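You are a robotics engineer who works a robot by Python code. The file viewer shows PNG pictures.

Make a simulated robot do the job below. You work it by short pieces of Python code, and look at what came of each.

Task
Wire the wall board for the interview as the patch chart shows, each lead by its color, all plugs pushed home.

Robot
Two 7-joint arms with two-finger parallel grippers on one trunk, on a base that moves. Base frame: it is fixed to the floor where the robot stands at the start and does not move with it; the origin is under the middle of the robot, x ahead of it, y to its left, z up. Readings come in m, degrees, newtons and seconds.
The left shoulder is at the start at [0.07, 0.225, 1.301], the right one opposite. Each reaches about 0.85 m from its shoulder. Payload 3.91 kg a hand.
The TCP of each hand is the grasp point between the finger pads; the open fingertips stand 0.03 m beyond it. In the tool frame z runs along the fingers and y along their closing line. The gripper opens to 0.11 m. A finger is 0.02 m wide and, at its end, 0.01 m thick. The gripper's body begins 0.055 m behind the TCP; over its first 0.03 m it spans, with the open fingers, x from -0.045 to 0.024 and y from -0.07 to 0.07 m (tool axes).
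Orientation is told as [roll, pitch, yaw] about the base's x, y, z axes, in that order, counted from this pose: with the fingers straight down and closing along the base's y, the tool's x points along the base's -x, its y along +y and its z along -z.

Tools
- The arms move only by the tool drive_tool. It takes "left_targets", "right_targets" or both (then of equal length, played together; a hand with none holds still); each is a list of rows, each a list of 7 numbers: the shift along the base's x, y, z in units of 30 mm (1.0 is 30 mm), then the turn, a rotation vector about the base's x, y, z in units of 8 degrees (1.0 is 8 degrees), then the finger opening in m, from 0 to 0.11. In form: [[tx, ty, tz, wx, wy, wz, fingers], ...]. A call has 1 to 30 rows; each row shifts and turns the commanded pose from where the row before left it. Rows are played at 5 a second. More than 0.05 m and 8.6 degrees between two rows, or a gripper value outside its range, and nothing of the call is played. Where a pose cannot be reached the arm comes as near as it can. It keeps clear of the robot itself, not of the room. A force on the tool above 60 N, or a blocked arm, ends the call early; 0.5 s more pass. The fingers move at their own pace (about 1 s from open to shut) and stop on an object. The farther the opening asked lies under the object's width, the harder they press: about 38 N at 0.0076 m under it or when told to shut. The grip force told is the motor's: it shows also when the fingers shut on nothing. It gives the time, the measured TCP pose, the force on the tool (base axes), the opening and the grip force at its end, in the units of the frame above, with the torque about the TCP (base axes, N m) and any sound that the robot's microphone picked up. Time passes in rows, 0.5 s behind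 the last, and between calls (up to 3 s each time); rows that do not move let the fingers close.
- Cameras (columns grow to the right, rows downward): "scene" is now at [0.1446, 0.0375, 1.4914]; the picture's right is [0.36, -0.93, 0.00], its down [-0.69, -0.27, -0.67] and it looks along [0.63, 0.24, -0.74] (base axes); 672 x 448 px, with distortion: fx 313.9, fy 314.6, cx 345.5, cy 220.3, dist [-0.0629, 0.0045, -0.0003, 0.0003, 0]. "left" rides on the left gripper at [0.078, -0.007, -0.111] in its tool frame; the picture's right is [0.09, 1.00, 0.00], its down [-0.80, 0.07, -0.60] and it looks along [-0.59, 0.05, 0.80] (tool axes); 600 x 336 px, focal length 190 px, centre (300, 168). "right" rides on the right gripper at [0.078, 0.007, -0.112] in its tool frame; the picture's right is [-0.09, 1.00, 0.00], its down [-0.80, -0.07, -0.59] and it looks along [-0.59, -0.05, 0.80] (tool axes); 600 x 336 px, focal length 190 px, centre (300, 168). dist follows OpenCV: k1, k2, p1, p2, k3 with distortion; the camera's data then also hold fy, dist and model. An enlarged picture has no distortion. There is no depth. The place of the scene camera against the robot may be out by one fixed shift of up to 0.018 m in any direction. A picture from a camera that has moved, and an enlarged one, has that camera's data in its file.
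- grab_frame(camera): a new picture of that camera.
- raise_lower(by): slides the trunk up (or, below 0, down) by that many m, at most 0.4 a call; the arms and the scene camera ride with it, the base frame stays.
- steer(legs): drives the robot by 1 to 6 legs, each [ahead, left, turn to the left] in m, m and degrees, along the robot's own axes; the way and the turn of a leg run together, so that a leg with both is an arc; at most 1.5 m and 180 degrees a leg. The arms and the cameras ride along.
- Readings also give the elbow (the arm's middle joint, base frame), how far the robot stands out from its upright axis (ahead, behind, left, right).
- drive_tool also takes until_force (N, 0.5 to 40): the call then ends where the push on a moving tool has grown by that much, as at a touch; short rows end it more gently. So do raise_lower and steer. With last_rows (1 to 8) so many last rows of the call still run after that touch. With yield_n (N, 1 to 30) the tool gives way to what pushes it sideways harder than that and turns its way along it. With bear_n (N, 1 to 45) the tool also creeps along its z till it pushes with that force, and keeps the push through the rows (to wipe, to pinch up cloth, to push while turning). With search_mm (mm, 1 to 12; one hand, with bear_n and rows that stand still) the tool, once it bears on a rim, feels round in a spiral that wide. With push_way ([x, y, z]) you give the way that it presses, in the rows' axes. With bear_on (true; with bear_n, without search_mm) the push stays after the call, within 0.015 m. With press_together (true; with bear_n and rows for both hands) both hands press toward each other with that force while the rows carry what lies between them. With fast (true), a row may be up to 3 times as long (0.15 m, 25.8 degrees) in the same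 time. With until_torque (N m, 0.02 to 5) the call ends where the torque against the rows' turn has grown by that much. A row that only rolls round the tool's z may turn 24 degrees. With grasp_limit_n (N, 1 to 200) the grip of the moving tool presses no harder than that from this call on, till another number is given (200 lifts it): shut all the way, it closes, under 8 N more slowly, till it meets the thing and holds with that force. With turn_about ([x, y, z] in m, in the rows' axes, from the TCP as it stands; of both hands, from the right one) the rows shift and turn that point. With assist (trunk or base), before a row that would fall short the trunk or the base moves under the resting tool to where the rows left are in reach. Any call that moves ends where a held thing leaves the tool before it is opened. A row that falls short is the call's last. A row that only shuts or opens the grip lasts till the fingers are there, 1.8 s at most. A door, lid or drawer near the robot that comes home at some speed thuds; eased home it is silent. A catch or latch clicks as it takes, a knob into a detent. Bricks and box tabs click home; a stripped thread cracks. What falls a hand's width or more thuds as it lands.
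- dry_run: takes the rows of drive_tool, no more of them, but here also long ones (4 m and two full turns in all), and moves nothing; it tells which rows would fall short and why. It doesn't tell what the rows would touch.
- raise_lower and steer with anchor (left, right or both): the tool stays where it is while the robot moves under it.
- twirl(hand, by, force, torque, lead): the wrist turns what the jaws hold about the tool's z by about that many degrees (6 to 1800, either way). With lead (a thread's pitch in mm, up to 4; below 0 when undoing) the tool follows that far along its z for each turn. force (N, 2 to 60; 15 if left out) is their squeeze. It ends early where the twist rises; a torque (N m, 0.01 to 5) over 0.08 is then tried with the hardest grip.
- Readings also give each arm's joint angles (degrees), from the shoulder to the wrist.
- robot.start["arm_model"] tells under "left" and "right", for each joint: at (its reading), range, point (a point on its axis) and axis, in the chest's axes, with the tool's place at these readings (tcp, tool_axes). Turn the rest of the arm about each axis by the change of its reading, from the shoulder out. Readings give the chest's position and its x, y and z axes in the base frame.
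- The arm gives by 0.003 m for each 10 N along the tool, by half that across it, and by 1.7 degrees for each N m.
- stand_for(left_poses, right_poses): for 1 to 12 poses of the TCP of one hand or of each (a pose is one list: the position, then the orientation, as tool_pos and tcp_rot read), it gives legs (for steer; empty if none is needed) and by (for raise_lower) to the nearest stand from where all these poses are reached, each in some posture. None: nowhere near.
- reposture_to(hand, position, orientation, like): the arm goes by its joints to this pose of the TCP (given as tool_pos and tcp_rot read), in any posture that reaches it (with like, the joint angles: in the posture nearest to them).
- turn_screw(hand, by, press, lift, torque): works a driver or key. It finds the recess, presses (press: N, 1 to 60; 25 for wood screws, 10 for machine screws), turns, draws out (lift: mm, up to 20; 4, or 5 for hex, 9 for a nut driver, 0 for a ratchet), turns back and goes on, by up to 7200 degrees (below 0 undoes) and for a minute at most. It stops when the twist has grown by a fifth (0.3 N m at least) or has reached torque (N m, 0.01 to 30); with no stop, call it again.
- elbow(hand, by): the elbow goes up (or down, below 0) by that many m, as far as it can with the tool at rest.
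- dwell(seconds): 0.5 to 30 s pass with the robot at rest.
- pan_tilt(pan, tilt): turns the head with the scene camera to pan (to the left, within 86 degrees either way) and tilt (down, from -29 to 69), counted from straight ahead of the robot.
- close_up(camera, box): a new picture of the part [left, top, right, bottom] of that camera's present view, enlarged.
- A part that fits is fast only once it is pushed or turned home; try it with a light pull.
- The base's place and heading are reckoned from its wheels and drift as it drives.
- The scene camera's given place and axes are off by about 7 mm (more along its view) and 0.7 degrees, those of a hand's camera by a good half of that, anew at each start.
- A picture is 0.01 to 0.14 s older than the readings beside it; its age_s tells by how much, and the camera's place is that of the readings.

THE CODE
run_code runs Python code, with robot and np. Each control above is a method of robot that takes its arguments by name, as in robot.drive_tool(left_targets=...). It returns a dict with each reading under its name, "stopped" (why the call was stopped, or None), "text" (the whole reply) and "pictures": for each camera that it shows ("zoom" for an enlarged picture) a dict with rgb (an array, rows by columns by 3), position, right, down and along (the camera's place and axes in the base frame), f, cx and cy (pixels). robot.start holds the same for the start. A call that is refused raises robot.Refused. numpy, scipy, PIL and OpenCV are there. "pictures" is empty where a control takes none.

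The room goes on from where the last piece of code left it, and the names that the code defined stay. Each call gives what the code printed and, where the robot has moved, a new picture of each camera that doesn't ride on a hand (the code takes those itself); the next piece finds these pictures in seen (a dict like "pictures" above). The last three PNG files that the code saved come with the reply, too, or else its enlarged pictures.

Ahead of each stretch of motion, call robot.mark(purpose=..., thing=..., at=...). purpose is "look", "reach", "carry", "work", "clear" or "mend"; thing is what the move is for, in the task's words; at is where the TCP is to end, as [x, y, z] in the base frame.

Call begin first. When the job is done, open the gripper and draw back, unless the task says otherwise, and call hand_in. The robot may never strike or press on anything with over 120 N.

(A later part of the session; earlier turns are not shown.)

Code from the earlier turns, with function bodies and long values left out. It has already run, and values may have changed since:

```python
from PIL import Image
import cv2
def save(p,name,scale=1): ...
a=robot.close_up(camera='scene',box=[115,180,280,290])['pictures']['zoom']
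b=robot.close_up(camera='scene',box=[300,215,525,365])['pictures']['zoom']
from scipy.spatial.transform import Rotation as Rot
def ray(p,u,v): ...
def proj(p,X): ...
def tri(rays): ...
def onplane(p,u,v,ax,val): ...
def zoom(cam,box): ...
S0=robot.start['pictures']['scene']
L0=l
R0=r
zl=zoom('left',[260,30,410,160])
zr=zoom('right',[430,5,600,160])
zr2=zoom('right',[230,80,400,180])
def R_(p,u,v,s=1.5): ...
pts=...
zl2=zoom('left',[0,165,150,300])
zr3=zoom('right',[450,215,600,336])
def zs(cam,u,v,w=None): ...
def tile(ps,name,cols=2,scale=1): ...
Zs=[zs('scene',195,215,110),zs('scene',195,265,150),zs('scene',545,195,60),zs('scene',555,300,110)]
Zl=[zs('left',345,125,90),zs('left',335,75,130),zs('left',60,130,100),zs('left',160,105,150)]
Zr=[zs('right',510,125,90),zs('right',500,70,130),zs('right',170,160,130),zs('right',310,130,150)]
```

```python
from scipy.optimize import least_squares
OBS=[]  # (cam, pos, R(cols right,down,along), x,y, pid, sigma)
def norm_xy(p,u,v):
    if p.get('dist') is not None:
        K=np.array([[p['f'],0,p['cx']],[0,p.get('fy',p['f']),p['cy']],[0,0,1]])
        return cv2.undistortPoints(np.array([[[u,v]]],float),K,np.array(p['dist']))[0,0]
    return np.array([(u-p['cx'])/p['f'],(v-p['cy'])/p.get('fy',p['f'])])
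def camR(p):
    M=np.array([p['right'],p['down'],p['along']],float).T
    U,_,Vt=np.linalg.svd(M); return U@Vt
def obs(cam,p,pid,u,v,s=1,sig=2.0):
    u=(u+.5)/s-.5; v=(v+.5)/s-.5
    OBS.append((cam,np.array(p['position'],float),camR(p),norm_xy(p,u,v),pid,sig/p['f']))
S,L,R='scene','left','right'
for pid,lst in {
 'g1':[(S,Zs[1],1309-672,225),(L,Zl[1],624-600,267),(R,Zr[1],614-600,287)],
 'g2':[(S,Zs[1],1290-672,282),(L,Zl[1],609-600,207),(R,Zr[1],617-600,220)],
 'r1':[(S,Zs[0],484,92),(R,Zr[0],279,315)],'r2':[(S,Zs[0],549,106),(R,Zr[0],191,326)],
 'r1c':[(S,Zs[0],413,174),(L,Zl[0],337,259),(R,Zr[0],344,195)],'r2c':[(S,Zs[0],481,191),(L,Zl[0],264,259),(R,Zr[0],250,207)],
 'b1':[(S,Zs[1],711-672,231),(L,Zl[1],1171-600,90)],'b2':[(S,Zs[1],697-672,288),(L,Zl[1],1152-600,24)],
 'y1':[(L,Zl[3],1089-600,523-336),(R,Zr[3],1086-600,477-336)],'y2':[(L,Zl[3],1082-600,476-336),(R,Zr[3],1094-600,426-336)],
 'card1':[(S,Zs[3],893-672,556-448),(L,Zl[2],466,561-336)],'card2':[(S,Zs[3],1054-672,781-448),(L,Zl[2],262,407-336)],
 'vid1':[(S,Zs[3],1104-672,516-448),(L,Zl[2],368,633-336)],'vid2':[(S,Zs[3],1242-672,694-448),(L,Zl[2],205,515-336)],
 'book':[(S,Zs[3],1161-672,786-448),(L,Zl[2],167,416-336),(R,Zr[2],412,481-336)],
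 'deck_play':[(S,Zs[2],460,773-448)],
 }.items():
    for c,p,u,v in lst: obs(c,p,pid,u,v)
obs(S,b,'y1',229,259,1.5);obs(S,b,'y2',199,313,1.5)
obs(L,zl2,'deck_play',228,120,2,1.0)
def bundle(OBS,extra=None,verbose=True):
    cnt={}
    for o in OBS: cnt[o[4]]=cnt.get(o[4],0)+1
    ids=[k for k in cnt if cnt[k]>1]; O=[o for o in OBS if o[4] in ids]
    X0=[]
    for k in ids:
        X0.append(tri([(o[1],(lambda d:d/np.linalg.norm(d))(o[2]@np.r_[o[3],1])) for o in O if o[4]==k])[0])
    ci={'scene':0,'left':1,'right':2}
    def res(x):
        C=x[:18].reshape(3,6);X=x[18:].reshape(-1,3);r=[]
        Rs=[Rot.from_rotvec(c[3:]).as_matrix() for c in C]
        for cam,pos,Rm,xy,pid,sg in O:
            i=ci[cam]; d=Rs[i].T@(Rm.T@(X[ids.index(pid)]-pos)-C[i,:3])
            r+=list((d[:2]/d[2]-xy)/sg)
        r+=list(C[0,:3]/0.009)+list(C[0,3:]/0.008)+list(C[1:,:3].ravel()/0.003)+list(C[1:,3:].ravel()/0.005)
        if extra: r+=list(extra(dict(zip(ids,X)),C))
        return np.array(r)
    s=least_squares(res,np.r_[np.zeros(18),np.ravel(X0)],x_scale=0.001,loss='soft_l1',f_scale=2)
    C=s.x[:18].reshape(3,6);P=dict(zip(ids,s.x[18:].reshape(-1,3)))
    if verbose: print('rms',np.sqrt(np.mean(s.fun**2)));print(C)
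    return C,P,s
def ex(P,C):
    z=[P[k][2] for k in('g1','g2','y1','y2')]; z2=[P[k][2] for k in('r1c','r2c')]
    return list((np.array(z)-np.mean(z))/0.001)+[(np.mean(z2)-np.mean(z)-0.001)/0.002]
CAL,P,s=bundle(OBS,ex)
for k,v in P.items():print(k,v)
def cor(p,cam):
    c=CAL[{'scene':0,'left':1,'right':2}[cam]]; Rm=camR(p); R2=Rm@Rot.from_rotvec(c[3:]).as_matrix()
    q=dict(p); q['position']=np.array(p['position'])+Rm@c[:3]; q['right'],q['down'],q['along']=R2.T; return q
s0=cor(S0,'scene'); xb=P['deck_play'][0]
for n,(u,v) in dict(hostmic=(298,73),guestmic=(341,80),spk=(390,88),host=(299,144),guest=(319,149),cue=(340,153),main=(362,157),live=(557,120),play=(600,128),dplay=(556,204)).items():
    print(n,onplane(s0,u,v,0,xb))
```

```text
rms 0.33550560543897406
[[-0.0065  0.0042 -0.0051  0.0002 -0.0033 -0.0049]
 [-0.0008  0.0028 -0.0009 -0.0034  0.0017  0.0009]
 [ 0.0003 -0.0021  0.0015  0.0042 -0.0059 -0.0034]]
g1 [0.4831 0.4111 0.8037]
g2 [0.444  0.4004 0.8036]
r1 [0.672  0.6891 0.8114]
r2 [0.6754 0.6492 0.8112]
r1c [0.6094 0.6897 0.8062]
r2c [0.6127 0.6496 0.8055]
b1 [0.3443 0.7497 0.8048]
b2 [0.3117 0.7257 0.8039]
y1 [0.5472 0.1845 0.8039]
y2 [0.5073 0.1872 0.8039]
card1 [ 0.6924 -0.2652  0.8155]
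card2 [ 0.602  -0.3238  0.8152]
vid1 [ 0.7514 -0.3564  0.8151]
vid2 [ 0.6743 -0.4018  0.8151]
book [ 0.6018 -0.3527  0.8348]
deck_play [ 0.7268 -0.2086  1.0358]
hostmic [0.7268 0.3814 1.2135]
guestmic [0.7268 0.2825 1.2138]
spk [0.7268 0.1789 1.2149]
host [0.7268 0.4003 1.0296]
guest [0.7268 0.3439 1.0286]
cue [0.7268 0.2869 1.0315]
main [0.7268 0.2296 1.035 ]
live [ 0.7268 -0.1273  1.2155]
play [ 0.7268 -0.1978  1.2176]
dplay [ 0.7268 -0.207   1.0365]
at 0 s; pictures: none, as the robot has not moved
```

```python
AM=robot.start['arm_model']
def rotm(a,t):
    K=np.array([[0,-a[2],a[1]],[a[2],0,-a[0]],[-a[1],a[0],0]]);return np.eye(3)+np.sin(t)*K+(1-np.cos(t))*K@K
class Arm:
    def __init__(s,m):
        s.at=np.array(m['at']);s.rng=np.array(m['range']);s.pt=np.array(m['point']);s.ax=np.array(m['axis']);s.ax/=np.linalg.norm(s.ax,axis=1)[:,None]
        s.tcp=np.array(m['tcp']);T=np.array(m['tool_axes']).T;U,_,V=np.linalg.svd(T);s.T=U@V
        s.K=[np.array([[0,-a[2],a[1]],[a[2],0,-a[0]],[-a[1],a[0],0]]) for a in s.ax];s.K2=[k@k for k in s.K]
    def fk(s,q,full=False):
        Rm=np.eye(3);t=np.zeros(3);P=np.zeros((7,3));A=np.zeros((7,3));d=np.radians(q-s.at);sn=np.sin(d);cs=1-np.cos(d)
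        for i in range(7):
            P[i]=Rm@s.pt[i]+t;A[i]=Rm@s.ax[i]
            Rm=Rm@(np.eye(3)+sn[i]*s.K[i]+cs[i]*s.K2[i]); t=P[i]-Rm@s.pt[i]
        p=Rm@s.tcp+t
        return (p,Rm@s.T,P,A) if full else (p,Rm@s.T)
ARM={h:Arm(AM[h]) for h in('left','right')}
for h in ARM:
    p,T,Pj,A=ARM[h].fk(np.zeros(7),True);print(h,p);print(T);print(np.c_[Pj,A])
l0=cor(L0,L);r0=cor(R0,R);ZD=0.798
print('edge')
for u,v in [(660/2,36/2),(478/2,150/2),(1199/2,92/2),(40/2,112/2)]: print(onplane(l0,u,v,2,ZD))
for u,v in [(367/2,(873-672)/2),(800/2,(832-672)/2),(40/2,(725-672)/2),(1030/2,0)]: print(onplane(r0,u,v,2,ZD))
print('floor')
for u,v in [(497/2,1),(530/2,(700-672)/2),(575/2,(716-672)/2),(620/2,(708-672)/2),(657/2,1)]: print(onplane(r0,u,v,2,0.2),onplane(r0,u,v,2,0.05))
print('cab')
for u,v in [(410/2,(758-672)/2),(745/2,(740-672)/2),(420/2,(818-672)/2),(740/2,(790-672)/2)]: print(onplane(r0,u,v,2,0.0))
print('back edge',[onplane(s0,u,v,2,ZD) for u,v in[(200,160),(350,207),(530,255)]])
def topview(p,x0,x1,y0,y1,z,res=0.001):
    xs=np.arange(x1,x0,-res);ys=np.arange(y1,y0,-res);Y,X=np.meshgrid(ys,xs)
    return warp(p,np.stack([X,Y,np.full_like(X,z)],-1))
def projN(p,W):
    D=W-p['position'];zc=D@p['along'];x=D@p['right']/zc;y=D@p['down']/zc
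    if p.get('dist') is not None:
        k1,k2,p1,p2,k3=p['dist']; r2=x*x+y*y; s=1+k1*r2+k2*r2*r2
        x,y=x*s+2*p1*x*y+p2*(r2+2*x*x), y*s+p1*(r2+2*y*y)+2*p2*x*y
    return np.stack([p['cx']+p['f']*x,p['cy']+p.get('fy',p['f'])*y],-1)
def warp(p,W):
    uv=projN(p,W).astype(np.float32)
    return cv2.remap(p['rgb'],uv[...,0],uv[...,1],cv2.INTER_CUBIC)
T=np.maximum(topview(cor(a,S),0.28,0.78,-0.25,0.8,0.804,0.00075),topview(cor(b,S),0.28,0.78,-0.25,0.8,0.804,0.00075))
Image.fromarray(T).save('a.png');print(T.shape)
save(zoom('right',[220,0,600,120]),'b.png',2)
```

```text
left [ 0.0687  0.2245 -0.8492]
[[-1.      0.0002  0.0031]
 [ 0.0002  1.      0.002 ]
 [-0.0031  0.002  -1.    ]]
[[ 0.0661  0.1527  0.0007  0.     -1.     -0.0018]
 [ 0.0661  0.2227  0.0008  1.      0.      0.0031]
 [ 0.0663  0.2229 -0.0891 -0.0031 -0.0019  1.    ]
 [ 0.087   0.2233 -0.2991 -0.     -1.     -0.0019]
 [ 0.068   0.2239 -0.5842  1.     -0.      0.003 ]
 [ 0.0681  0.2241 -0.6592 -0.0001 -1.     -0.002 ]
 [ 0.0683  0.2242 -0.7142 -0.0031 -0.002   1.    ]]
right [ 0.0687 -0.2258 -0.8501]
[[-1.      0.      0.0031]
 [ 0.      1.      0.0019]
 [-0.0031  0.0019 -1.    ]]
[[ 0.0661 -0.1573  0.0001  0.     -1.     -0.0018]
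 [ 0.0661 -0.2273 -0.     -1.     -0.     -0.003 ]
 [ 0.0664 -0.2272 -0.09    0.0031  0.0019 -1.    ]
 [ 0.087  -0.2268 -0.3     0.     -1.     -0.0019]
 [ 0.0679 -0.2262 -0.5851 -1.     -0.     -0.0031]
 [ 0.0681 -0.2261 -0.6601  0.0001 -1.     -0.002 ]
 [ 0.0683 -0.226  -0.7151  0.0031  0.0019 -1.    ]]
edge
[0.271  0.5515 0.798 ]
[0.4303 0.3001 0.798 ]
[0.2646 1.3182 0.798 ]
[ 0.4357 -0.3253  0.798 ]
[ 0.4343 -0.3315  0.798 ]
[0.4325 0.2957 0.798 ]
[ 0.2286 -0.6507  0.798 ]
[0.2847 0.5159 0.798 ]
floor
[ 0.1663 -0.205   0.2   ] [ 0.1497 -0.2357  0.05  ]
[ 0.2196 -0.1377  0.2   ] [ 0.2098 -0.1597  0.05  ]
[ 0.2594 -0.0339  0.2   ] [ 0.2547 -0.0426  0.05  ]
[0.2539 0.0765 0.2   ] [0.2485 0.082  0.05  ]
[0.1996 0.1657 0.2   ] [0.1873 0.1826 0.05  ]
cab
[ 0.3088 -0.5565  0.    ]
[0.3533 0.4459 0.    ]
[ 0.4715 -0.587   0.    ]
[0.4822 0.4477 0.    ]
back edge [array([0.8022, 0.876 , 0.798 ]), array([0.7776, 0.2769, 0.798 ]), array([ 0.7878, -0.2533,  0.798 ])]
(667, 1400, 3)
at 0 s; pictures: a.png, b.png
```

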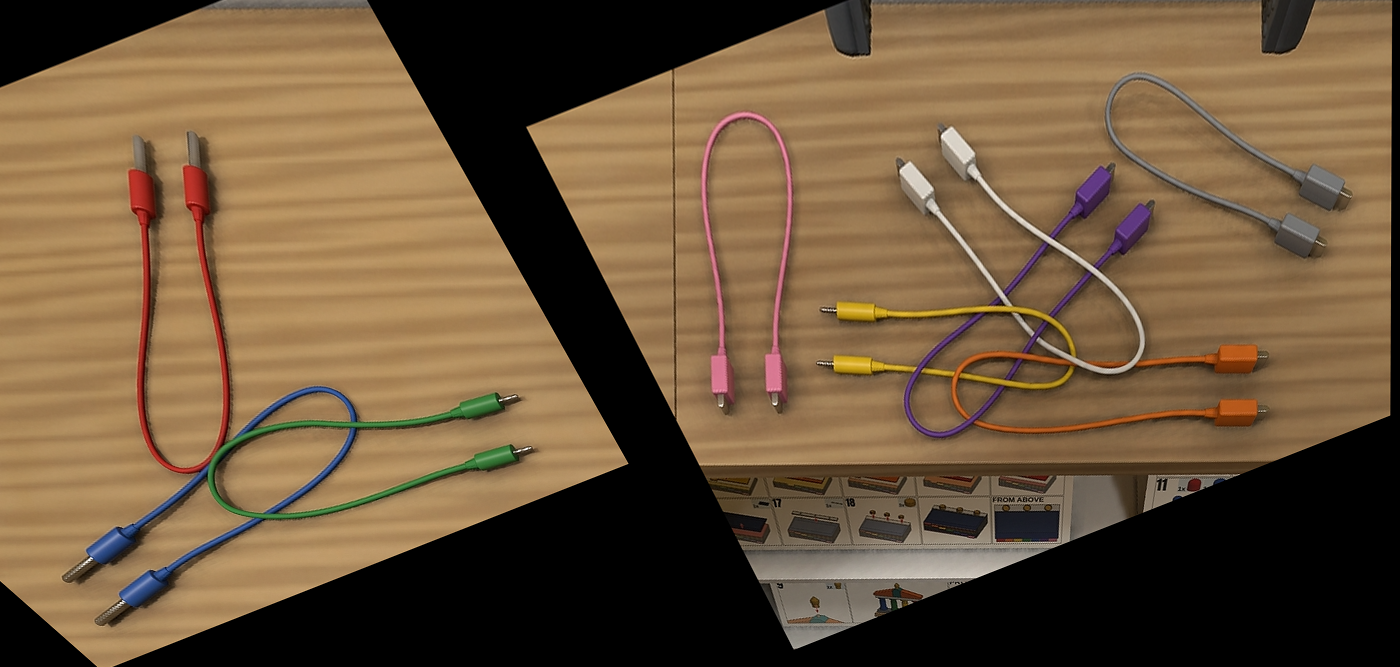

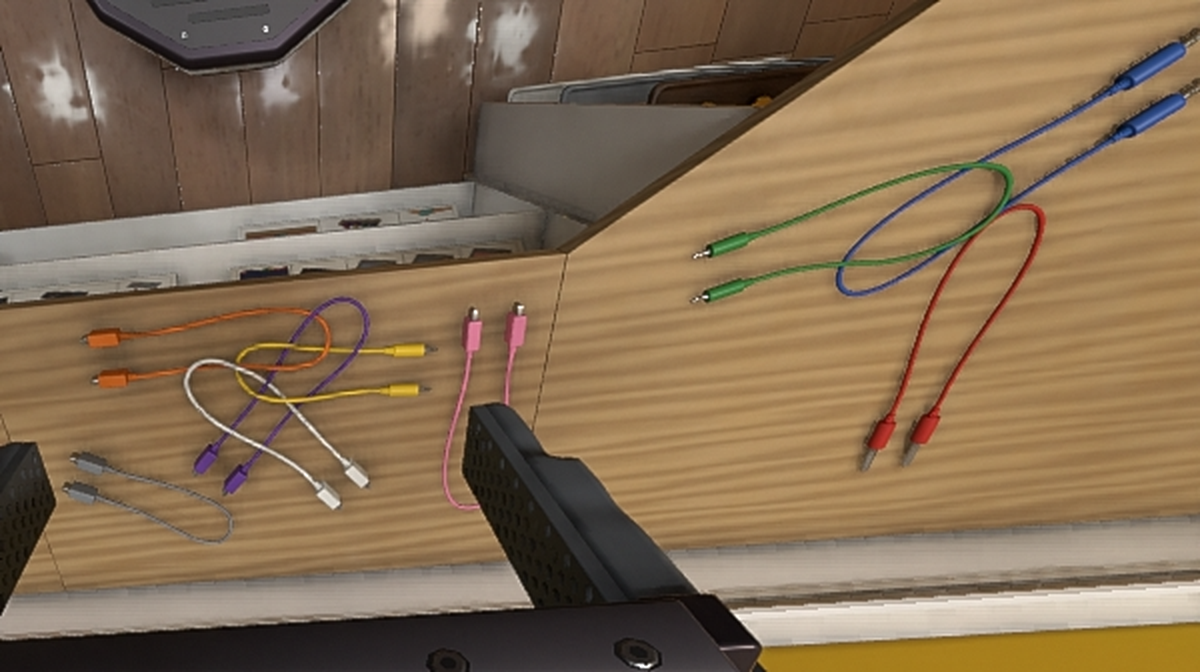

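```python
import time
def unit(v): v=np.array(v,float); return v/np.linalg.norm(v)
R_DOWN=np.diag([-1.,1,-1])
def rpy2R(r): return Rot.from_euler('xyz',r,degrees=True).as_matrix()@R_DOWN
def R2rpy(Rm): return Rot.from_matrix(Rm@R_DOWN.T).as_euler('xyz',degrees=True)
def gframe(a,n,th):
    a=unit(a);n=unit(np.array(n)-a*(a@np.array(n,float)));t=np.radians(th)
    z=np.sin(t)*a-np.cos(t)*n;x=-np.cos(t)*a-np.sin(t)*n
    return np.c_[x,np.cross(z,x),z]
def rvec(Rm):
    c=np.clip((np.trace(Rm)-1)/2,-1,1);t=np.arccos(c)
    v=np.array([Rm[2,1]-Rm[1,2],Rm[0,2]-Rm[2,0],Rm[1,0]-Rm[0,1]])
    if t<1e-6: return v/2
    if t>3.1: return Rot.from_matrix(Rm).as_rotvec()
    return v*t/(2*np.sin(t))
def ik(h,p,T,q0,it=60,marg=2):
    A_=ARM[h];q=np.array(q0,float);lo=A_.rng[:,0]+marg;hi=A_.rng[:,1]-marg;q=np.clip(q,lo,hi)
    for k in range(it):
        pp,TT,Pj,Ax=A_.fk(q,True)
        e=np.r_[p-pp,0.3*rvec(T@TT.T)]
        if np.linalg.norm(e)<3e-4: return q,True
        J=np.vstack([np.cross(Ax,pp-Pj).T,0.3*Ax.T])
        act=np.ones(7)
        for _ in range(3):
            Jw=J*act;dq=np.degrees(Jw.T@np.linalg.solve(Jw@Jw.T+1e-4*np.eye(6),e))
            bad=((q<=lo+1e-6)&(dq<0))|((q>=hi-1e-6)&(dq>0))
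            if not bad.any():break
            act[bad]=0
        m=np.abs(dq).max()
        if m>25:dq*=25/m
        q=np.clip(q+dq,lo,hi)
    return q,False
rng=np.random.default_rng(0)
def margin(h,q): return np.minimum(q-ARM[h].rng[:,0],ARM[h].rng[:,1]-q).min()
def iks(h,pw,Tw,chest,yaw=0,n=14):
    Rc=rotm([0,0,1],np.radians(yaw));p=Rc.T@(np.array(pw)-chest);T=Rc.T@Tw;out=[]
    for k in range(n):
        q0=rng.uniform(ARM[h].rng[:,0],ARM[h].rng[:,1]) if k>2 else np.array([40,30+25*k,-20*k,70,0,0,0.])
        q,ok=ik(h,p,T,q0,40)
        if ok: out.append(q)
    return sorted(out,key=lambda q:-margin(h,q))
def tv(u,v): return np.array([0.78-v*0.00075,0.8-u*0.00075,0.805])
PL={'red1':(141,190,138,137),'red2':(196,187,192,133),'blue1':(110,545,65,580),'blue2':(143,590,98,623),'green1':(480,405,520,397),'green2':(494,458,534,449),
'pink1':(722,378,723,412),'pink2':(776,378,777,412),'yel1':(856,312,820,310),'yel2':(853,365,818,363),'white1':(917,187,897,160),'white2':(958,152,938,125),
'pur1':(1095,192,1114,165),'pur2':(1134,228,1153,202),'or1':(1238,358,1269,356),'or2':(1238,412,1269,411),'gray1':(1323,186,1353,198),'gray2':(1297,235,1327,247)}
PL={k:(tv(*v[:2]),unit(tv(*v[2:])-tv(*v[:2]))) for k,v in PL.items()}
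t0=time.time()
for ch in ([0.08,0.03,1.25],):
  for k in ['red2','blue1','green1','pink1','yel1','white2','pur1','or1','gray2']:
    c,ax=PL[k];T=gframe(ax,[0,0,1],40)
    print(k,c,round(np.degrees(np.arctan2(ax[1],ax[0]))))
    for h in('left','right'):
        sol=iks(h,c-0.022*T[:,2],T,np.array(ch))
        print('   ',h,len(sol),[ (np.round(q).astype(int).tolist(),int(margin(h,q))) for q in sol[:2]])
print(time.time()-t0)
```

```text
red2 [0.6398 0.653  0.805 ] 4
    left 6 [([27, 66, -43, 53, -30, 6, 69], 51), ([18, 57, -12, 50, -41, -5, 49], 42)]
    right 0 []
blue1 [0.3713 0.7175 0.805 ] 128
    left 11 [([65, 7, 103, 68, 49, 13, -36], 30), ([79, 12, 123, 73, 26, 23, -55], 24)]
    right 0 []
green1 [0.4763 0.44   0.805 ] -79
    left 5 [([76, 79, -117, 79, -37, 43, 19], 29), ([19, 74, -42, 73, -64, 31, 1], 19)]
    right 0 []
pink1 [0.4965 0.2585 0.805 ] -178
    left 8 [([84, -9, 142, 50, 80, 53, 61], 3), ([85, -8, 144, 51, 78, 55, 60], 3)]
    right 0 []
yel1 [0.546 0.158 0.805] 87
    left 1 [([88, -18, -145, 63, -80, 14, -104], 2)]
    right 4 [([77, 13, -117, 80, -21, 7, 71], 29), ([38, 11, -55, 73, -58, -21, 28], 25)]
white2 [0.666  0.0815 0.805 ] 37
    left 9 [([37, 7, -69, 70, 26, -85, 72], 30), ([37, 6, -69, 68, 36, -84, 63], 28)]
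    right 8 [([68, 19, -103, 78, -24, -26, 96], 41), ([33, 15, -53, 77, -29, -42, 49], 37)]
pur1 [ 0.636  -0.0212  0.805 ] -35
    left 5 [([30, 18, -55, 85, -26, -45, 52], 40), ([18, 10, -40, 85, -22, -50, 31], 32)]
    right 11 [([36, 7, -75, 74, 47, -87, 56], 28), ([41, 11, -66, 76, -37, -88, 130], 27)]
or1 [ 0.5115 -0.1285  0.805 ] -86
    left 8 [([44, 14, -71, 79, -49, -17, 41], 34), ([40, 12, -66, 79, -52, -21, 37], 32)]
    right 1 [([92, -13, -144, 78, -77, 10, -96], 3)]
gray2 [ 0.6038 -0.1727  0.805 ] -112
    left 5 [([71, -21, -136, 21, -16, 55, 64], 2), ([71, -21, -136, 21, -16, 55, 64], 2)]
    right 7 [([71, -20, 114, 18, 80, 60, 27], 2), ([71, -21, 114, 19, 80, 59, 27], 2)]
1.2105796337127686
at 0 s; pictures: none, as the robot has not moved
```

```python
XB=0.727
def envdist(X):
    X=np.atleast_2d(X);x,y,z=X.T
    edge=np.where(y>0.3,np.maximum(0.43-(y-0.3)*0.636,0.265),np.where(y<-0.33,np.maximum(0.43+(y+0.33)*0.636,0.22),0.43))
    dz=z-ZD;dx=edge-x
    d1=np.where((dz>0)&(dx>0),np.hypot(dz,dx),np.maximum(dz,dx))
    d2=0.775-x
    q=np.stack([XB-x,np.maximum(-0.27-y,y-0.44),np.maximum(0.995-z,z-1.36)],-1)
    d3=np.linalg.norm(np.maximum(q,0),axis=-1)+np.minimum(q.max(-1),0)
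    return np.minimum(np.minimum(d1,d2),d3)
def spheres(h,q,chest,yaw=0):
    Rc=rotm([0,0,1],np.radians(yaw));p,T,Pj,Ax=ARM[h].fk(q,True);S_=[]
    for t in np.linspace(0.3,1,4): S_.append(np.r_[Pj[1]*(1-t)+Pj[3]*t,0.055])
    for t in np.linspace(0.2,1,5): S_.append(np.r_[Pj[3]*(1-t)+Pj[4]*t,0.05])
    S_.append(np.r_[Pj[5],0.05]);S_.append(np.r_[Pj[6],0.045])
    for y in(-0.045,0,0.045):
        S_.append(np.r_[p+T@[-0.012,y,-0.09],0.036])
    S_.append(np.r_[p+T@[0.08,0,-0.122],0.028])
    S_=np.array(S_);S_[:,:3]=S_[:,:3]@Rc.T+chest
    return S_
def clear(h,q,chest,yaw=0):
    S_=spheres(h,q,chest,yaw);return (envdist(S_[:,:3])-S_[:,3]).min()
def best(h,p,T,ch,yaw=0,n=14):
    sol=[q for q in iks(h,p,T,np.array(ch),yaw,n) if clear(h,q,np.array(ch),yaw)>0.005]
    return sol[0] if sol else None
def show(h,q): return 'none' if q is None else f'{np.round(q).astype(int).tolist()} m{int(margin(h,q))}'
for ch,yaw in (([0.12,0,1.2],0),([0.12,0,1.12],0),([0.12,-0.08,1.2],0),([0.12,0,1.2],-20),([0.12,0,1.3],-20),([0.12,0.1,1.2],0),([0.12,0.1,1.2],-20)):
  print(ch,yaw)
  for k in ['pink1','pink2','gray2']:
    for th in(30,38):
      c,ax=PL[k];T=gframe(ax,[0,0,1],th)
      print('   ',k,th,[show(h,best(h,c-0.022*T[:,2],T,ch,yaw,20)) for h in('left','right')])
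```

```text
[0.12, 0, 1.2] 0
    pink1 30 ['[106, -20, 144, 92, 55, 41, 28] m2', 'none']
    pink1 38 ['[100, -17, 142, 81, 66, 49, 38] m5', 'none']
    pink2 30 ['[95, 33, -127, 88, -75, 30, -39] m9', 'none']
    pink2 38 ['[101, -20, 145, 82, 66, 48, 42] m2', 'none']
    gray2 30 ['[74, -6, -93, 49, -63, 14, 33] m16', '[99, -5, -144, 69, -73, 29, -93] m3']
    gray2 38 ['[77, -2, -104, 54, -48, 28, 41] m21', 'none']
[0.12, 0, 1.12] 0
    pink1 30 ['[114, 36, -138, 97, -75, 40, -41] m8', 'none']
    pink1 38 ['[112, 28, -143, 88, -77, 51, -48] m3', 'none']
    pink2 30 ['[109, 35, -129, 96, -78, 38, -37] m5', 'none']
    pink2 38 ['[110, 26, -139, 89, -76, 51, -42] m7', 'none']
    gray2 30 ['[86, -2, -97, 60, -61, 22, 45] m20', '[112, -3, -143, 78, -75, 35, -93] m4']
    gray2 38 ['[72, 0, -75, 56, -72, 10, 30] m11', 'none']
[0.12, -0.08, 1.2] 0
    pink1 30 ['[102, 42, -140, 84, -73, 33, -55] m6', 'none']
    pink1 38 ['[95, -9, 134, 76, 69, 49, 32] m13', 'none']
    pink2 30 ['[102, -18, 138, 90, 59, 40, 25] m5', 'none']
    pink2 38 ['[98, -13, 139, 80, 65, 50, 33] m8', 'none']
    gray2 30 ['[90, 7, -121, 72, -36, 29, 54] m25', '[93, -16, -140, 54, -82, 32, -96] m2']
    gray2 38 ['[75, 13, -98, 66, -54, 24, 34] m30', 'none']
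[0.12, 0, 1.2] -20
    pink1 30 ['[-53, 128, 4, 108, -48, 33, -31] m12', 'none']
    pink1 38 ['[-59, 139, 0, 102, -37, 47, -28] m6', 'none']
    pink2 30 ['[-55, 136, 6, 110, -40, 35, -22] m10', 'none']
    pink2 38 ['[92, -12, 125, 97, 76, 31, 34] m7', 'none']
    gray2 30 ['[87, 26, -115, 83, -39, 17, 60] m32', 'none']
    gray2 38 ['[74, 32, -98, 81, -44, 16, 48] m39', 'none']
[0.12, 0, 1.3] -20
    pink1 30 ['[73, 65, -117, 89, -69, 15, -47] m14', 'none']
    pink1 38 ['[85, 4, 140, 83, 57, 35, 28] m7', 'none']
    pink2 30 ['[48, 62, -82, 87, -82, 4, -47] m2', 'none']
    pink2 38 ['[79, -6, 130, 81, 71, 27, 39] m13', 'none']
    gray2 30 ['[72, 21, -111, 68, -36, 15, 49] m35', '[41, -18, -48, 34, -4, -97, 140] m5']
    gray2 38 ['[54, 24, -79, 62, -52, 9, 25] m32', 'none']
[0.12, 0.1, 1.2] 0
    pink1 30 ['[88, 28, -115, 86, -81, 26, -35] m3', 'none']
    pink1 38 ['[101, 14, -143, 83, -58, 52, -28] m3', 'none']
    pink2 30 ['[101, 16, -136, 89, -57, 40, -19] m11', 'none']
    pink2 38 ['[88, 16, -120, 73, -82, 39, -38] m2', 'none']
    gray2 30 ['none', 'none']
    gray2 38 ['none', '[96, 4, -145, 67, -81, 21, -103] m2']
[0.12, 0.1, 1.2] -20
    pink1 30 ['[-59, 143, 12, 111, -35, 36, -11] m4', 'none']
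    pink1 38 ['[99, 52, -134, 99, -70, 34, -30] m12', 'none']
    pink2 30 ['[105, 49, -139, 107, -60, 28, -17] m8', 'none']
    pink2 38 ['[91, 50, -122, 96, -75, 32, -27] m9', 'none']
    gray2 30 ['[69, 9, -82, 57, -62, 3, 41] m22', 'none']
    gray2 38 ['[77, 14, -102, 64, -42, 19, 53] m36', 'none']
at 0 s; pictures: none, as the robot has not moved
```

```python
F1=[zs('scene',386,200,90),zs('scene',510,230,90),zs('scene',130,100,90),zs('scene',70,85,90)]
tile(F1,'a.png')
F2=[zs('left',220,145,110),zs('left',385,155,110),zs('right',220,163,110),zs('right',388,150,110)]
tile(F2,'b.png')
```

```text
at 0 s; pictures: a.png, b.png
```

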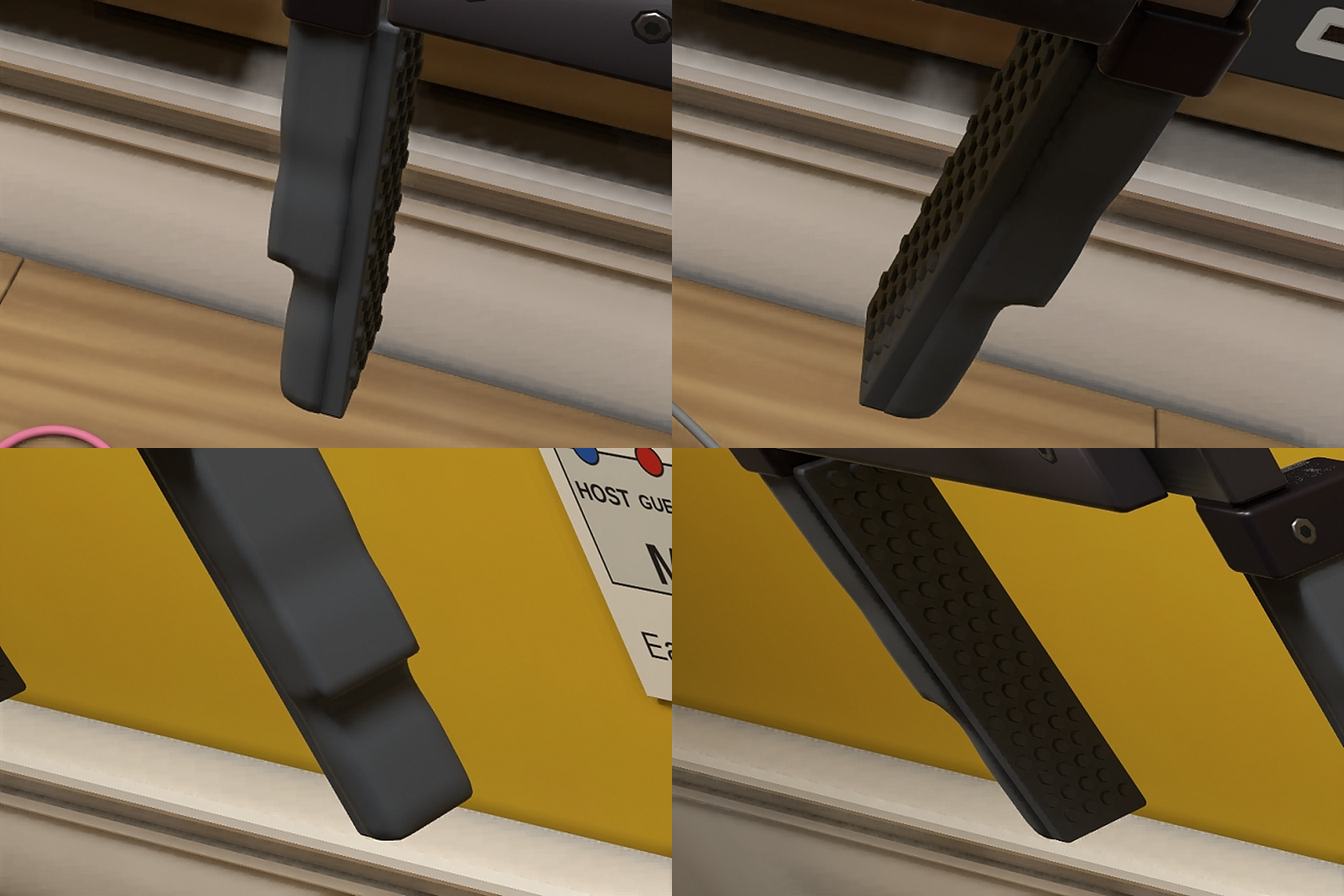

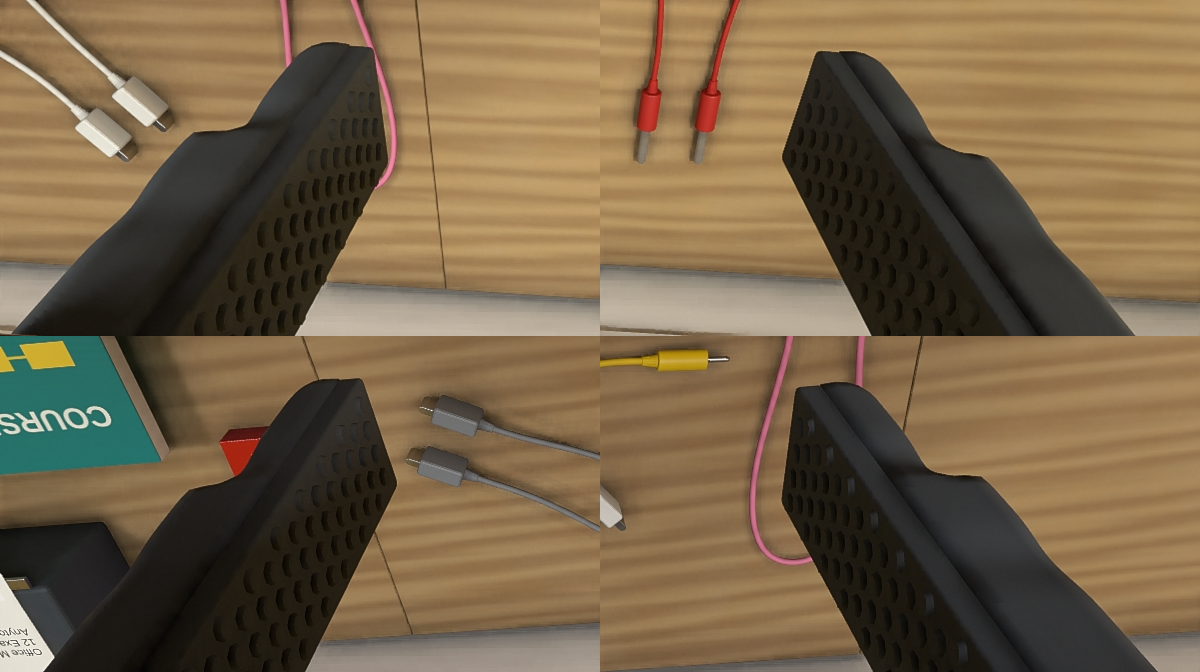

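```python
ST=robot.start
def pose(st,h): return np.array(st[h+'_tool_pos']),rpy2R(st[h+'_tcp_rot'])
KNOWN={}
def padobs(cam,p,st,h,sx,sy,u,v,s=1):
    pp,T=pose(st,h);pid=f"pad_{h}_{sx}_{sy}_{st['time_s']}"
    KNOWN[pid]=pp+T@[0.01*sx,sy*st[h+'_grip_width']/2,0.03];obs(cam,p,pid,u,v,s)
    print(pid,cam,(u,v),proj(p,KNOWN[pid]).round(1))
padobs(L,F2[0],ST,L,1,-1,373,48);padobs(L,F2[0],ST,L,-1,-1,388,160);padobs(L,F2[1],ST,L,1,1,218,51);padobs(L,F2[1],ST,L,-1,1,182,158)
padobs(R,F2[2],ST,R,1,-1,361,43);padobs(R,F2[2],ST,R,-1,-1,397,148);padobs(R,F2[3],ST,R,1,1,197,52);padobs(R,F2[3],ST,R,-1,1,182,163)
padobs(S,F1[0],ST,R,1,1,342,417);padobs(S,F1[1],ST,R,1,-1,188,404);padobs(S,F1[3],ST,L,1,1,399,394);padobs(S,F1[3],ST,L,-1,1,474,355)
CI={'scene':0,'left':1,'right':2}
def bundle(extra=None,verbose=True,C0=None):
    cnt={}
    for o in OBS: cnt[o[4]]=cnt.get(o[4],0)+1
    ids=[k for k in cnt if cnt[k]>1 or k in KNOWN]; O=[o for o in OBS if o[4] in ids]
    X0=[KNOWN[k] if k in KNOWN else tri([(o[1],unit(o[2]@np.r_[o[3],1])) for o in O if o[4]==k])[0] for k in ids]
    ci=np.array([CI[o[0]] for o in O]);pos=np.array([o[1] for o in O]);Rm=np.array([o[2] for o in O]);xy=np.array([o[3] for o in O]);pi=np.array([ids.index(o[4]) for o in O]);sg=np.array([o[5] for o in O])
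    kn=[i for i,k in enumerate(ids) if k in KNOWN];KX=np.array([KNOWN[ids[i]] for i in kn])
    def res(x):
        C=x[:18].reshape(3,6);X=x[18:].reshape(-1,3)
        Rs=Rot.from_rotvec(C[:,3:]).as_matrix()
        d=np.einsum('nji,nj->ni',Rm,X[pi]-pos)-C[ci,:3];d=np.einsum('nji,nj->ni',Rs[ci],d)
        r=[((d[:,:2]/d[:,2:]-xy)/sg[:,None]).ravel(),C[0,:3]/0.009,C[0,3:]/0.008,C[1:,:3].ravel()/0.003,C[1:,3:].ravel()/0.005,(X[kn]-KX).ravel()/0.0005]
        if extra: r.append(np.array(extra(dict(zip(ids,X)),C)))
        return np.concatenate(r)
    s=least_squares(res,np.r_[np.zeros(18) if C0 is None else C0.ravel(),np.ravel(X0)],x_scale=0.001,loss='soft_l1',f_scale=2)
    C=s.x[:18].reshape(3,6);P=dict(zip(ids,s.x[18:].reshape(-1,3)))
    if verbose:
        print('rms',np.sqrt(np.mean(s.fun**2)));print(C)
        rr=s.fun[:2*len(O)].reshape(-1,2)
        for o,e in zip(O,rr):
            if np.abs(e).max()>2: print('  big',o[0],o[4],e.round(1))
    return C,P,s
CAL,P,s=bundle(ex)
for k,v in P.items():print(k,v,(v-KNOWN[k]) if k in KNOWN else '')
```

```text
pad_left_1_-1_0.0 left (373, 48) [360.6  78.2]
pad_left_-1_-1_0.0 left (388, 160) [376.2 194. ]
pad_left_1_1_0.0 left (218, 51) [191.2  84. ]
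pad_left_-1_1_0.0 left (182, 158) [155.8 191.6]
pad_right_1_-1_0.0 right (361, 43) [369.4  27. ]
pad_right_-1_-1_0.0 right (397, 148) [405.4 135.7]
pad_right_1_1_0.0 right (197, 52) [186.1  38.2]
pad_right_-1_1_0.0 right (182, 163) [171. 155.]
pad_right_1_1_0.0 scene (342, 417) [292.5 457.4]
pad_right_1_-1_0.0 scene (188, 404) [137.5 443.7]
pad_left_1_1_0.0 scene (399, 394) [341.8 412. ]
pad_left_-1_1_0.0 scene (474, 355) [427.2 370.4]
rms 0.44821010008666984
[[-0.0069  0.0068 -0.0022  0.0045 -0.0024 -0.0011]
 [-0.0035  0.0042  0.0026 -0.0031  0.0023  0.0044]
 [ 0.0008 -0.0016  0.0037  0.005  -0.0053  0.0005]]
g1 [0.4845 0.4104 0.8063] 
g2 [0.4456 0.3998 0.8062] 
r1 [0.6731 0.6861 0.8152] 
r2 [0.6763 0.6464 0.815 ] 
r1c [0.6104 0.6864 0.8102] 
r2c [0.6137 0.6466 0.8094] 
b1 [0.3475 0.7464 0.809 ] 
b2 [0.3151 0.7228 0.8077] 
y1 [0.5474 0.1851 0.8063] 
y2 [0.5078 0.1879 0.8064] 
card1 [ 0.692  -0.2638  0.8141] 
card2 [ 0.6016 -0.3218  0.8135] 
vid1 [ 0.7509 -0.3552  0.8132] 
vid2 [ 0.6737 -0.4001  0.8129] 
book [ 0.6015 -0.3509  0.8328] 
deck_play [ 0.727  -0.2086  1.0332] 
pad_left_1_-1_0.0 [0.3655 0.4259 1.2874] [ 0.0004 -0.0001  0.0002]
pad_left_-1_-1_0.0 [0.3847 0.4258 1.287 ] [-0.0004 -0.0002 -0.0002]
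pad_left_1_1_0.0 [0.3657 0.536  1.2868] [ 0.0004  0.0001 -0.0002]
pad_left_-1_1_0.0 [0.3848 0.5361 1.287 ] [-0.0006  0.0002  0.    ]
pad_right_1_-1_0.0 [ 0.3645 -0.0292  1.2296] [ 0.0003 -0.0002  0.0002]
pad_right_-1_-1_0.0 [ 0.384  -0.0292  1.2294] [-0.0002 -0.0002 -0.    ]
pad_right_1_1_0.0 [0.3646 0.0815 1.2295] [0.0004 0.0002 0.0003]
pad_right_-1_1_0.0 [0.3837 0.0815 1.229 ] [-0.0005  0.0003 -0.0002]
at 0 s; pictures: none, as the robot has not moved
```

```python
ZD=0.80
X_=np.array([1.,0,0]);Y_=np.array([0,1.,0]);Z_=np.array([0,0,1.])
TH=38
def tcp_for(face,a,n,th=TH,back=0.013,deep=0.002):
    T=gframe(a,n,th);a=unit(a);n=unit(np.array(n)-a*(a@np.array(n,float)))
    return np.array(face)-back*a-deep*n-0.03*T[:,2],T
def lst(h,p,T,ch,yaw=0,k=3):
    sol=[q for q in iks(h,p,T,np.array(ch),yaw,24) if clear(h,q,np.array(ch),yaw)>-0.005]
    return ' | '.join(show(h,q) for q in sol[:k])
for ch in ([0.12,-0.08,1.22],):
  for name,h,face,a_,n_ in [('pick gray',L,PL['gray2'][0]+0.015*PL['gray2'][1],PL['gray2'][1],Z_),('hold',L,[0.64,-0.15,1.26],X_,Y_),('ins REC',L,[0.727,-0.073,1.03],X_,Y_),
     ('dangle',R,[0.54,-0.15,0.87],-Z_,-Y_),('dangle',R,[0.54,-0.15,0.87],-Z_,-X_),('ins DREC',R,[0.727,-0.15,1.03],X_,-Y_),('ins DPLAY',R,[0.727,-0.207,1.03],X_,-Y_),
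     ('pick pink',L,PL['pink1'][0]+0.015*PL['pink1'][1],PL['pink1'][1],Z_),('hold',L,[0.64,0.1,1.32],X_,Y_),('ins MPLAY',L,[0.727,-0.198,1.215],X_,Y_),
     ('ins WIDE',R,[0.727,0.1,1.03],X_,-Y_),('ins WIDE',L,[0.727,0.1,1.03],X_,Y_),('ins WCAM',R,[0.727,0.075,1.215],X_,-Y_),('ins WCAM',L,[0.727,0.075,1.215],X_,Y_),
     ('ins AUDIO above',R,[0.727,0.155,1.03],X_,Z_),('ins HOST',L,[0.727,0.4,1.03],X_,Y_),('ins HOST above',L,[0.727,0.4,1.03],X_,Z_),('ins HMIC above',L,[0.727,0.38,1.215],X_,Z_)]:
    print(name,h,lst(h,*tcp_for(face,a_,n_),ch))
```

```text
pick gray left [83, 11, -116, 68, -36, 32, 46] m31 | [84, 10, -119, 68, -33, 33, 49] m28 | [88, 8, -127, 70, -23, 36, 56] m20
hold left [136, 42, -132, 128, 16, -24, -156] m15 | [38, 15, -20, 126, -52, -35, 158] m14 | [43, 24, -27, 126, -44, -32, 163] m9
ins REC left [15, 24, -19, 103, -33, -1, 123] m41 | [16, 27, -22, 103, -30, 0, 125] m40 | [20, 34, -31, 104, -21, 3, 131] m40
dangle right [75, 62, -101, 110, -32, 22, -131] m33 | [76, 62, -102, 110, -31, 22, -131] m33 | [48, 60, -66, 109, -49, 17, -139] m32
dangle right [77, 33, -132, 130, 47, -89, -103] m14 | [61, 43, -102, 131, -21, -87, -60] m13 | [70, 41, -118, 131, 11, -87, -80] m12
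ins DREC right [18, 43, -28, 104, -21, 10, 136] m35 | [23, 49, -37, 105, -13, 11, 141] m30 | [25, 50, -40, 105, -11, 11, 142] m29
ins DPLAY right [11, 38, -9, 102, -37, 14, 130] m41 | [16, 51, -25, 103, -20, 18, 140] m31 | [11, 18, 9, 98, -60, 3, 117] m23
pick pink left [97, -5, 142, 76, 58, 53, 26] m5 | [93, 33, -140, 69, -80, 41, -64] m4 | [87, -11, 124, 69, 81, 40, 40] m3
hold left [9, 132, -18, 123, 41, 17, -147] m14 | [5, 140, -20, 122, 51, 15, -144] m7 | [4, 142, -21, 122, 53, 14, -143] m5
ins MPLAY left [48, 20, -40, 106, -28, -24, 148] m23 | [32, -9, -13, 104, -47, -37, 122] m14 | [129, 20, -140, 106, 29, -24, -150] m7
ins WIDE right [33, 12, -53, 90, -6, -10, 124] m34 | [27, 6, -43, 90, -13, -11, 115] m29 | [24, 3, -39, 90, -16, -12, 111] m26
ins WIDE left [9, 37, 1, 97, -47, 19, 127] m37 | [11, 54, -17, 100, -24, 26, 140] m31 | [13, 57, -22, 100, -19, 26, 143] m28
ins WCAM right [45, 9, -37, 102, -28, -29, 139] m31 | [47, 10, -39, 102, -27, -28, 141] m31 | [52, 16, -46, 102, -23, -26, 147] m24
ins WCAM left [29, 41, 2, 108, -55, 6, 152] m20 | [29, 49, -5, 109, -45, 10, 156] m15 | [29, 50, -5, 110, -44, 11, 157] m15
ins AUDIO above right 
ins HOST left [48, 67, -50, 44, -42, 76, 127] m38 | [45, 68, -49, 47, -33, 76, 134] m37 | [53, 65, -53, 39, -51, 77, 118] m32
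ins HOST above left [-31, 106, 26, 94, -46, 3, 108] m34 | [-33, 105, 29, 93, -47, 3, 107] m32 | [112, 81, -107, 92, -57, -3, 100] m27
ins HMIC above left [-16, 122, 27, 86, -60, 20, 113] m23 | [-13, 125, 22, 87, -56, 23, 116] m21 | [-25, 117, 43, 84, -69, 14, 108] m15
at 0 s; pictures: none, as the robot has not moved
```

```python
def upd(r):
    global ST
    ST=r;return r
def brief(r=None):
    r=r or ST
    print('t',r['time_s'],'stopped',r['stopped'],'base',r['robot x, y, heading'],'chest',r['chest position'])
    for h in(L,R): print(' ',h,r[h+'_tool_pos'],r[h+'_tcp_rot'],'F',r[h+'_contact_force'],'w',r[h+'_grip_width'],r[h+'_gripper_force'],'q',np.round(r[h+'_joint angles']).astype(int).tolist())
    for ln in r['text'].split('\n'):
        if not any(ln.startswith(k) for k in('time_s','left_','right_','trunk travel','robot x','stands out','chest ','head pan')): print('  >',ln)
robot.mark(purpose='reach',thing='gray lead',at=[0.61,-0.16,0.83])
upd(robot.steer(legs=[[0.115,-0.077,0]]));brief()
upd(robot.raise_lower(by=-0.07));brief()
upd(robot.pan_tilt(pan=3,tilt=46));brief()
```

```text
t 2.0 stopped None base [0.1168, -0.0793, -0.1] chest [0.1215, -0.0772, 1.3009]
  left [0.4928, 0.4017, 1.3187] [-0.1, 0.2, -0.2] F [0.2, 0.3, 0.6] w 0.1098 0.1 q [2, 147, -5, 92, -84, 56, 92]
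  right [0.4917, -0.0533, 1.2595] [-0.1, 0.1, -0.3] F [-0.2, 0.3, 0.1] w 0.1102 0.0 q [150, 9, -111, 104, -63, 54, -172]
t 3.4 stopped None base [0.1167, -0.0792, -0.1] chest [0.1193, -0.0752, 1.2309]
  left [0.4913, 0.4018, 1.2473] [-0.1, 0.1, -0.2] F [0.6, 0.9, -0.2] w 0.1098 0.0 q [1, 147, -5, 92, -84, 57, 92]
  right [0.4903, -0.0539, 1.1909] [-0.2, 0.0, -0.2] F [-0.4, 0.1, -0.7] w 0.1102 0.0 q [150, 9, -111, 104, -63, 54, -172]
t 4.6 stopped None base [0.1167, -0.0792, -0.1] chest [0.1196, -0.0748, 1.2309]
  left [0.4921, 0.4029, 1.2481] [-0.1, 0.1, -0.2] F [-0.4, -0.5, -0.6] w 0.1098 0.2 q [1, 147, -5, 92, -84, 56, 92]
  right [0.4908, -0.0531, 1.1894] [-0.2, 0.1, -0.2] F [-0.1, 1.4, 0.6] w 0.1102 0.1 q [150, 9, -111, 104, -63, 54, -172]
at 5 s; pictures: scene
```

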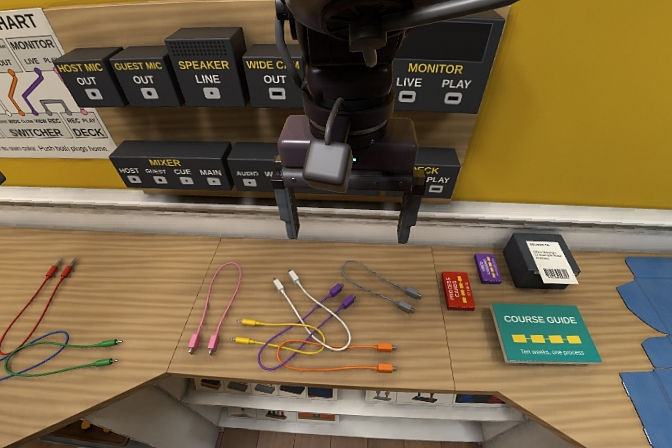

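```python
def gframe(a,n,th,flip=False):
    a=unit(a);n=unit(np.array(n)-a*(a@np.array(n,float)));t=np.radians(th)
    z=np.sin(t)*a-np.cos(t)*n;x=-np.cos(t)*a-np.sin(t)*n
    if flip:x=-x
    return np.c_[x,np.cross(z,x),z]
def tcp_for(face,a,n,th=TH,flip=False,back=0.013,deep=0.002):
    T=gframe(a,n,th,flip);a=unit(a);n=unit(np.array(n)-a*(a@np.array(n,float)))
    return np.array(face)-back*a-deep*n-0.03*T[:,2],T
def chest(): return np.array(ST['chest position'])
def cyaw(): return ST['robot x, y, heading'][2]
def curq(h): return np.array(ST[h+'_joint angles'])
def fkw(h,q):
    p,T=ARM[h].fk(q);Rc=np.array(ST['chest axes']).T;return Rc@p+chest(),Rc@T
def jpath(h,q0,q1,n=11,pr=True):
    cl=[]
    for t in np.linspace(0,1,n):
        q=q0*(1-t)+q1*t;p,T=fkw(h,q);c=clear(h,q,chest(),cyaw());ft=envdist(p+0.03*T[:,2])[0];cl.append(min(c,ft))
        if pr:print(f'{t:.1f}',p.round(3),'z',T[:,2].round(2),'clear',round(c,3),round(ft,3))
    return min(cl)
def sols(h,p,T,n=30): return [q for q in iks(h,p,T,chest(),cyaw(),n) if clear(h,q,chest(),cyaw())>-0.005]
pR,TR=tcp_for([0.54,-0.33,0.98],-Z_,-Y_,50,True)
for q in sols(R,pR,TR)[:8]: print(show(R,q),round(jpath(R,curq(R),q,pr=False),3))
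qR=sols(R,pR,TR)[0];jpath(R,curq(R),qR)
print(lst(R,*tcp_for([0.54,-0.15,0.87],-Z_,-Y_,50,True),chest()))
print(lst(R,*tcp_for([0.727,-0.15,1.03],X_,-Y_,50,True),chest()))
c,ax=PL['gray2'];pL,TL=tcp_for(c+0.015*ax+[0,0,0.14]-0.03*ax,ax,Z_,38)
for q in sols(L,pL,TL)[:8]: print(show(L,q),round(jpath(L,curq(L),q,pr=False),3))
qL=sols(L,pL,TL)[0];jpath(L,curq(L),qL)
```

```text
[-30, 110, 17, 111, -44, 43, 44] m32 0.054
[-28, 111, 15, 112, -42, 44, 45] m32 0.053
[-23, 122, 0, 113, -22, 47, 54] m24 0.049
[122, 79, -126, 109, -61, 38, 37] m20 0.043
[-24, 135, -10, 114, 0, 48, 64] m12 0.06
[133, 5, 141, 107, 74, 32, 96] m6 0.154
[133, 6, 141, 107, 74, 33, 96] m6 0.154
[134, 7, 142, 108, 72, 33, 95] m5 0.154
0.0 [ 0.487 -0.055  1.191] z [ 0.  0. -1.] clear 0.192 0.24
0.1 [ 0.46  -0.022  1.188] z [-0.25  0.28 -0.93] clear 0.17 0.274
0.2 [ 0.461 -0.017  1.203] z [-0.41  0.53 -0.75] clear 0.139 0.278
0.3 [ 0.489 -0.042  1.212] z [-0.43  0.74 -0.52] clear 0.105 0.251
0.4 [ 0.528 -0.092  1.2  ] z [-0.34  0.88 -0.33] clear 0.084 0.209
0.5 [ 0.561 -0.161  1.168] z [-0.16  0.96 -0.24] clear 0.054 0.171
0.6 [ 0.574 -0.235  1.126] z [ 0.02  0.97 -0.26] clear 0.083 0.152
0.7 [ 0.571 -0.302  1.089] z [ 0.14  0.92 -0.37] clear 0.12 0.152
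0.8 [ 0.559 -0.348  1.062] z [ 0.18  0.84 -0.52] clear 0.157 0.171
0.9 [ 0.549 -0.365  1.04 ] z [ 0.13  0.74 -0.67] clear 0.163 0.189
1.0 [ 0.539 -0.348  1.015] z [-0.    0.64 -0.77] clear 0.154 0.192
[40, 51, -49, 108, -69, 1, 41] m14 | [37, 49, -45, 108, -72, -1, 40] m12 | [35, 47, -42, 107, -74, -2, 40] m9
[3, 22, -9, 109, -29, -6, -61] m34 | [4, 25, -12, 110, -26, -5, -59] m34 | [49, 59, -81, 110, 21, -4, -28] m34
[85, 19, -91, 75, -63, 28, 38] m20 -0.007
[77, 18, -77, 71, -75, 18, 31] m9 -0.008
[73, 16, -70, 69, -80, 13, 29] m4 -0.008
[72, 16, -68, 69, -81, 12, 28] m2 -0.008
[71, 16, -67, 69, -82, 11, 28] m2 -0.008
[71, 16, -67, 68, -82, 10, 27] m2 -0.009
[71, 16, -67, 69, -82, 10, 27] m2 -0.009
0.0 [0.488 0.401 1.25 ] z [ 0. -0. -1.] clear 0.192 0.239
0.1 [0.472 0.448 1.2  ] z [ 0.13 -0.21 -0.97] clear 0.22 0.251
0.2 [0.475 0.458 1.131] z [ 0.23 -0.4  -0.89] clear 0.228 0.245
0.3 [0.502 0.429 1.06 ] z [ 0.28 -0.57 -0.77] clear 0.206 0.216
0.4 [0.544 0.364 1.004] z [ 0.27 -0.72 -0.64] clear 0.145 0.175
0.5 [0.589 0.272 0.971] z [ 0.2  -0.82 -0.54] clear 0.086 0.138
0.6 [0.623 0.166 0.96 ] z [ 0.08 -0.88 -0.47] clear 0.036 0.113
0.7 [0.638 0.061 0.963] z [-0.05 -0.88 -0.47] clear 0.004 0.102
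0.8 [ 0.635 -0.029  0.969] z [-0.17 -0.83 -0.53] clear -0.006 0.106
0.9 [ 0.625 -0.094  0.969] z [-0.24 -0.73 -0.65] clear 0.0 0.118
1.0 [ 0.62  -0.13   0.965] z [-0.23 -0.57 -0.79] clear 0.011 0.126
at 5 s; pictures: none, as the robot has not moved
```

```python
def ikw(h,p,T,q0,marg=3):
    Rc=np.array(ST['chest axes']).T
    return ik(h,Rc.T@(p-chest()),Rc.T@T,q0,100,marg)
pR,TR=tcp_for([0.53,-0.29,0.92],-Z_,-Y_,50,True)
for q0 in ([60,60,-80,110,-60,10,40],[80,65,-100,110,-50,10,40],[20,80,-30,110,-60,10,40]):
    q,ok=ikw(R,pR,TR,q0);print(ok,show(R,q),fkw(R,q)[0],spheres(R,q,chest())[3])
qR,_=ikw(R,pR,TR,[80,65,-100,110,-50,10,40]);jpath(R,curq(R),qR)
c,ax=PL['gray2'];pL,TL=tcp_for(np.array([0.53,-0.11,0.90]),ax,Z_,38)
qL,ok=ikw(L,pL,TL,[75,13,-98,66,-54,24,34]);print(ok,show(L,qL));jpath(L,curq(L),qL)
```

```text
True [64, 77, -73, 111, -62, 26, 36] m21 [ 0.53   -0.3073  0.956 ] [ 0.2639 -0.5907  1.1996  0.055 ]
True [85, 78, -96, 112, -56, 28, 38] m27 [ 0.5299 -0.3071  0.9562] [ 0.2663 -0.5916  1.2213  0.055 ]
True [31, 69, -31, 109, -77, 18, 31] m6 [ 0.53   -0.3073  0.956 ] [ 0.2612 -0.5781  1.1384  0.055 ]
0.0 [ 0.487 -0.055  1.191] z [ 0.  0. -1.] clear 0.192 0.24
0.1 [ 0.498 -0.063  1.183] z [-0.06  0.12 -0.99] clear 0.158 0.23
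0.2 [ 0.511 -0.074  1.172] z [-0.11  0.23 -0.97] clear 0.128 0.219
0.3 [ 0.524 -0.09   1.157] z [-0.15  0.34 -0.93] clear 0.107 0.207
0.4 [ 0.537 -0.109  1.138] z [-0.17  0.43 -0.89] clear 0.097 0.195
0.5 [ 0.548 -0.133  1.114] z [-0.17  0.51 -0.84] clear 0.082 0.184
0.6 [ 0.556 -0.16   1.087] z [-0.15  0.58 -0.8 ] clear 0.052 0.176
0.7 [ 0.559 -0.192  1.057] z [-0.12  0.62 -0.77] clear 0.045 0.172
0.8 [ 0.556 -0.227  1.024] z [-0.08  0.65 -0.75] clear 0.085 0.173
0.9 [ 0.547 -0.266  0.99 ] z [-0.04  0.66 -0.75] clear 0.109 0.167
1.0 [ 0.53  -0.307  0.956] z [ 0.    0.64 -0.77] clear 0.138 0.133
True [78, 35, -91, 98, -58, 18, 42] m25
0.0 [0.488 0.401 1.25 ] z [ 0. -0. -1.] clear 0.192 0.239
0.1 [0.468 0.44  1.202] z [ 0.06 -0.13 -0.99] clear 0.217 0.257
0.2 [0.461 0.452 1.141] z [ 0.11 -0.27 -0.96] clear 0.231 0.262
0.3 [0.469 0.436 1.074] z [ 0.13 -0.4  -0.91] clear 0.222 0.247
0.4 [0.49  0.393 1.014] z [ 0.13 -0.52 -0.85] clear 0.187 0.189
0.5 [0.517 0.329 0.967] z [ 0.09 -0.61 -0.78] clear 0.148 0.144
0.6 [0.544 0.248 0.937] z [ 0.03 -0.68 -0.73] clear 0.11 0.115
0.7 [0.562 0.158 0.922] z [-0.04 -0.71 -0.7 ] clear 0.081 0.101
0.8 [0.568 0.069 0.919] z [-0.12 -0.7  -0.7 ] clear 0.066 0.098
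0.9 [ 0.56  -0.013  0.921] z [-0.19 -0.66 -0.73] clear 0.069 0.099
1.0 [ 0.542 -0.081  0.922] z [-0.23 -0.57 -0.79] clear 0.09 0.098
at 5 s; pictures: none, as the robot has not moved
```

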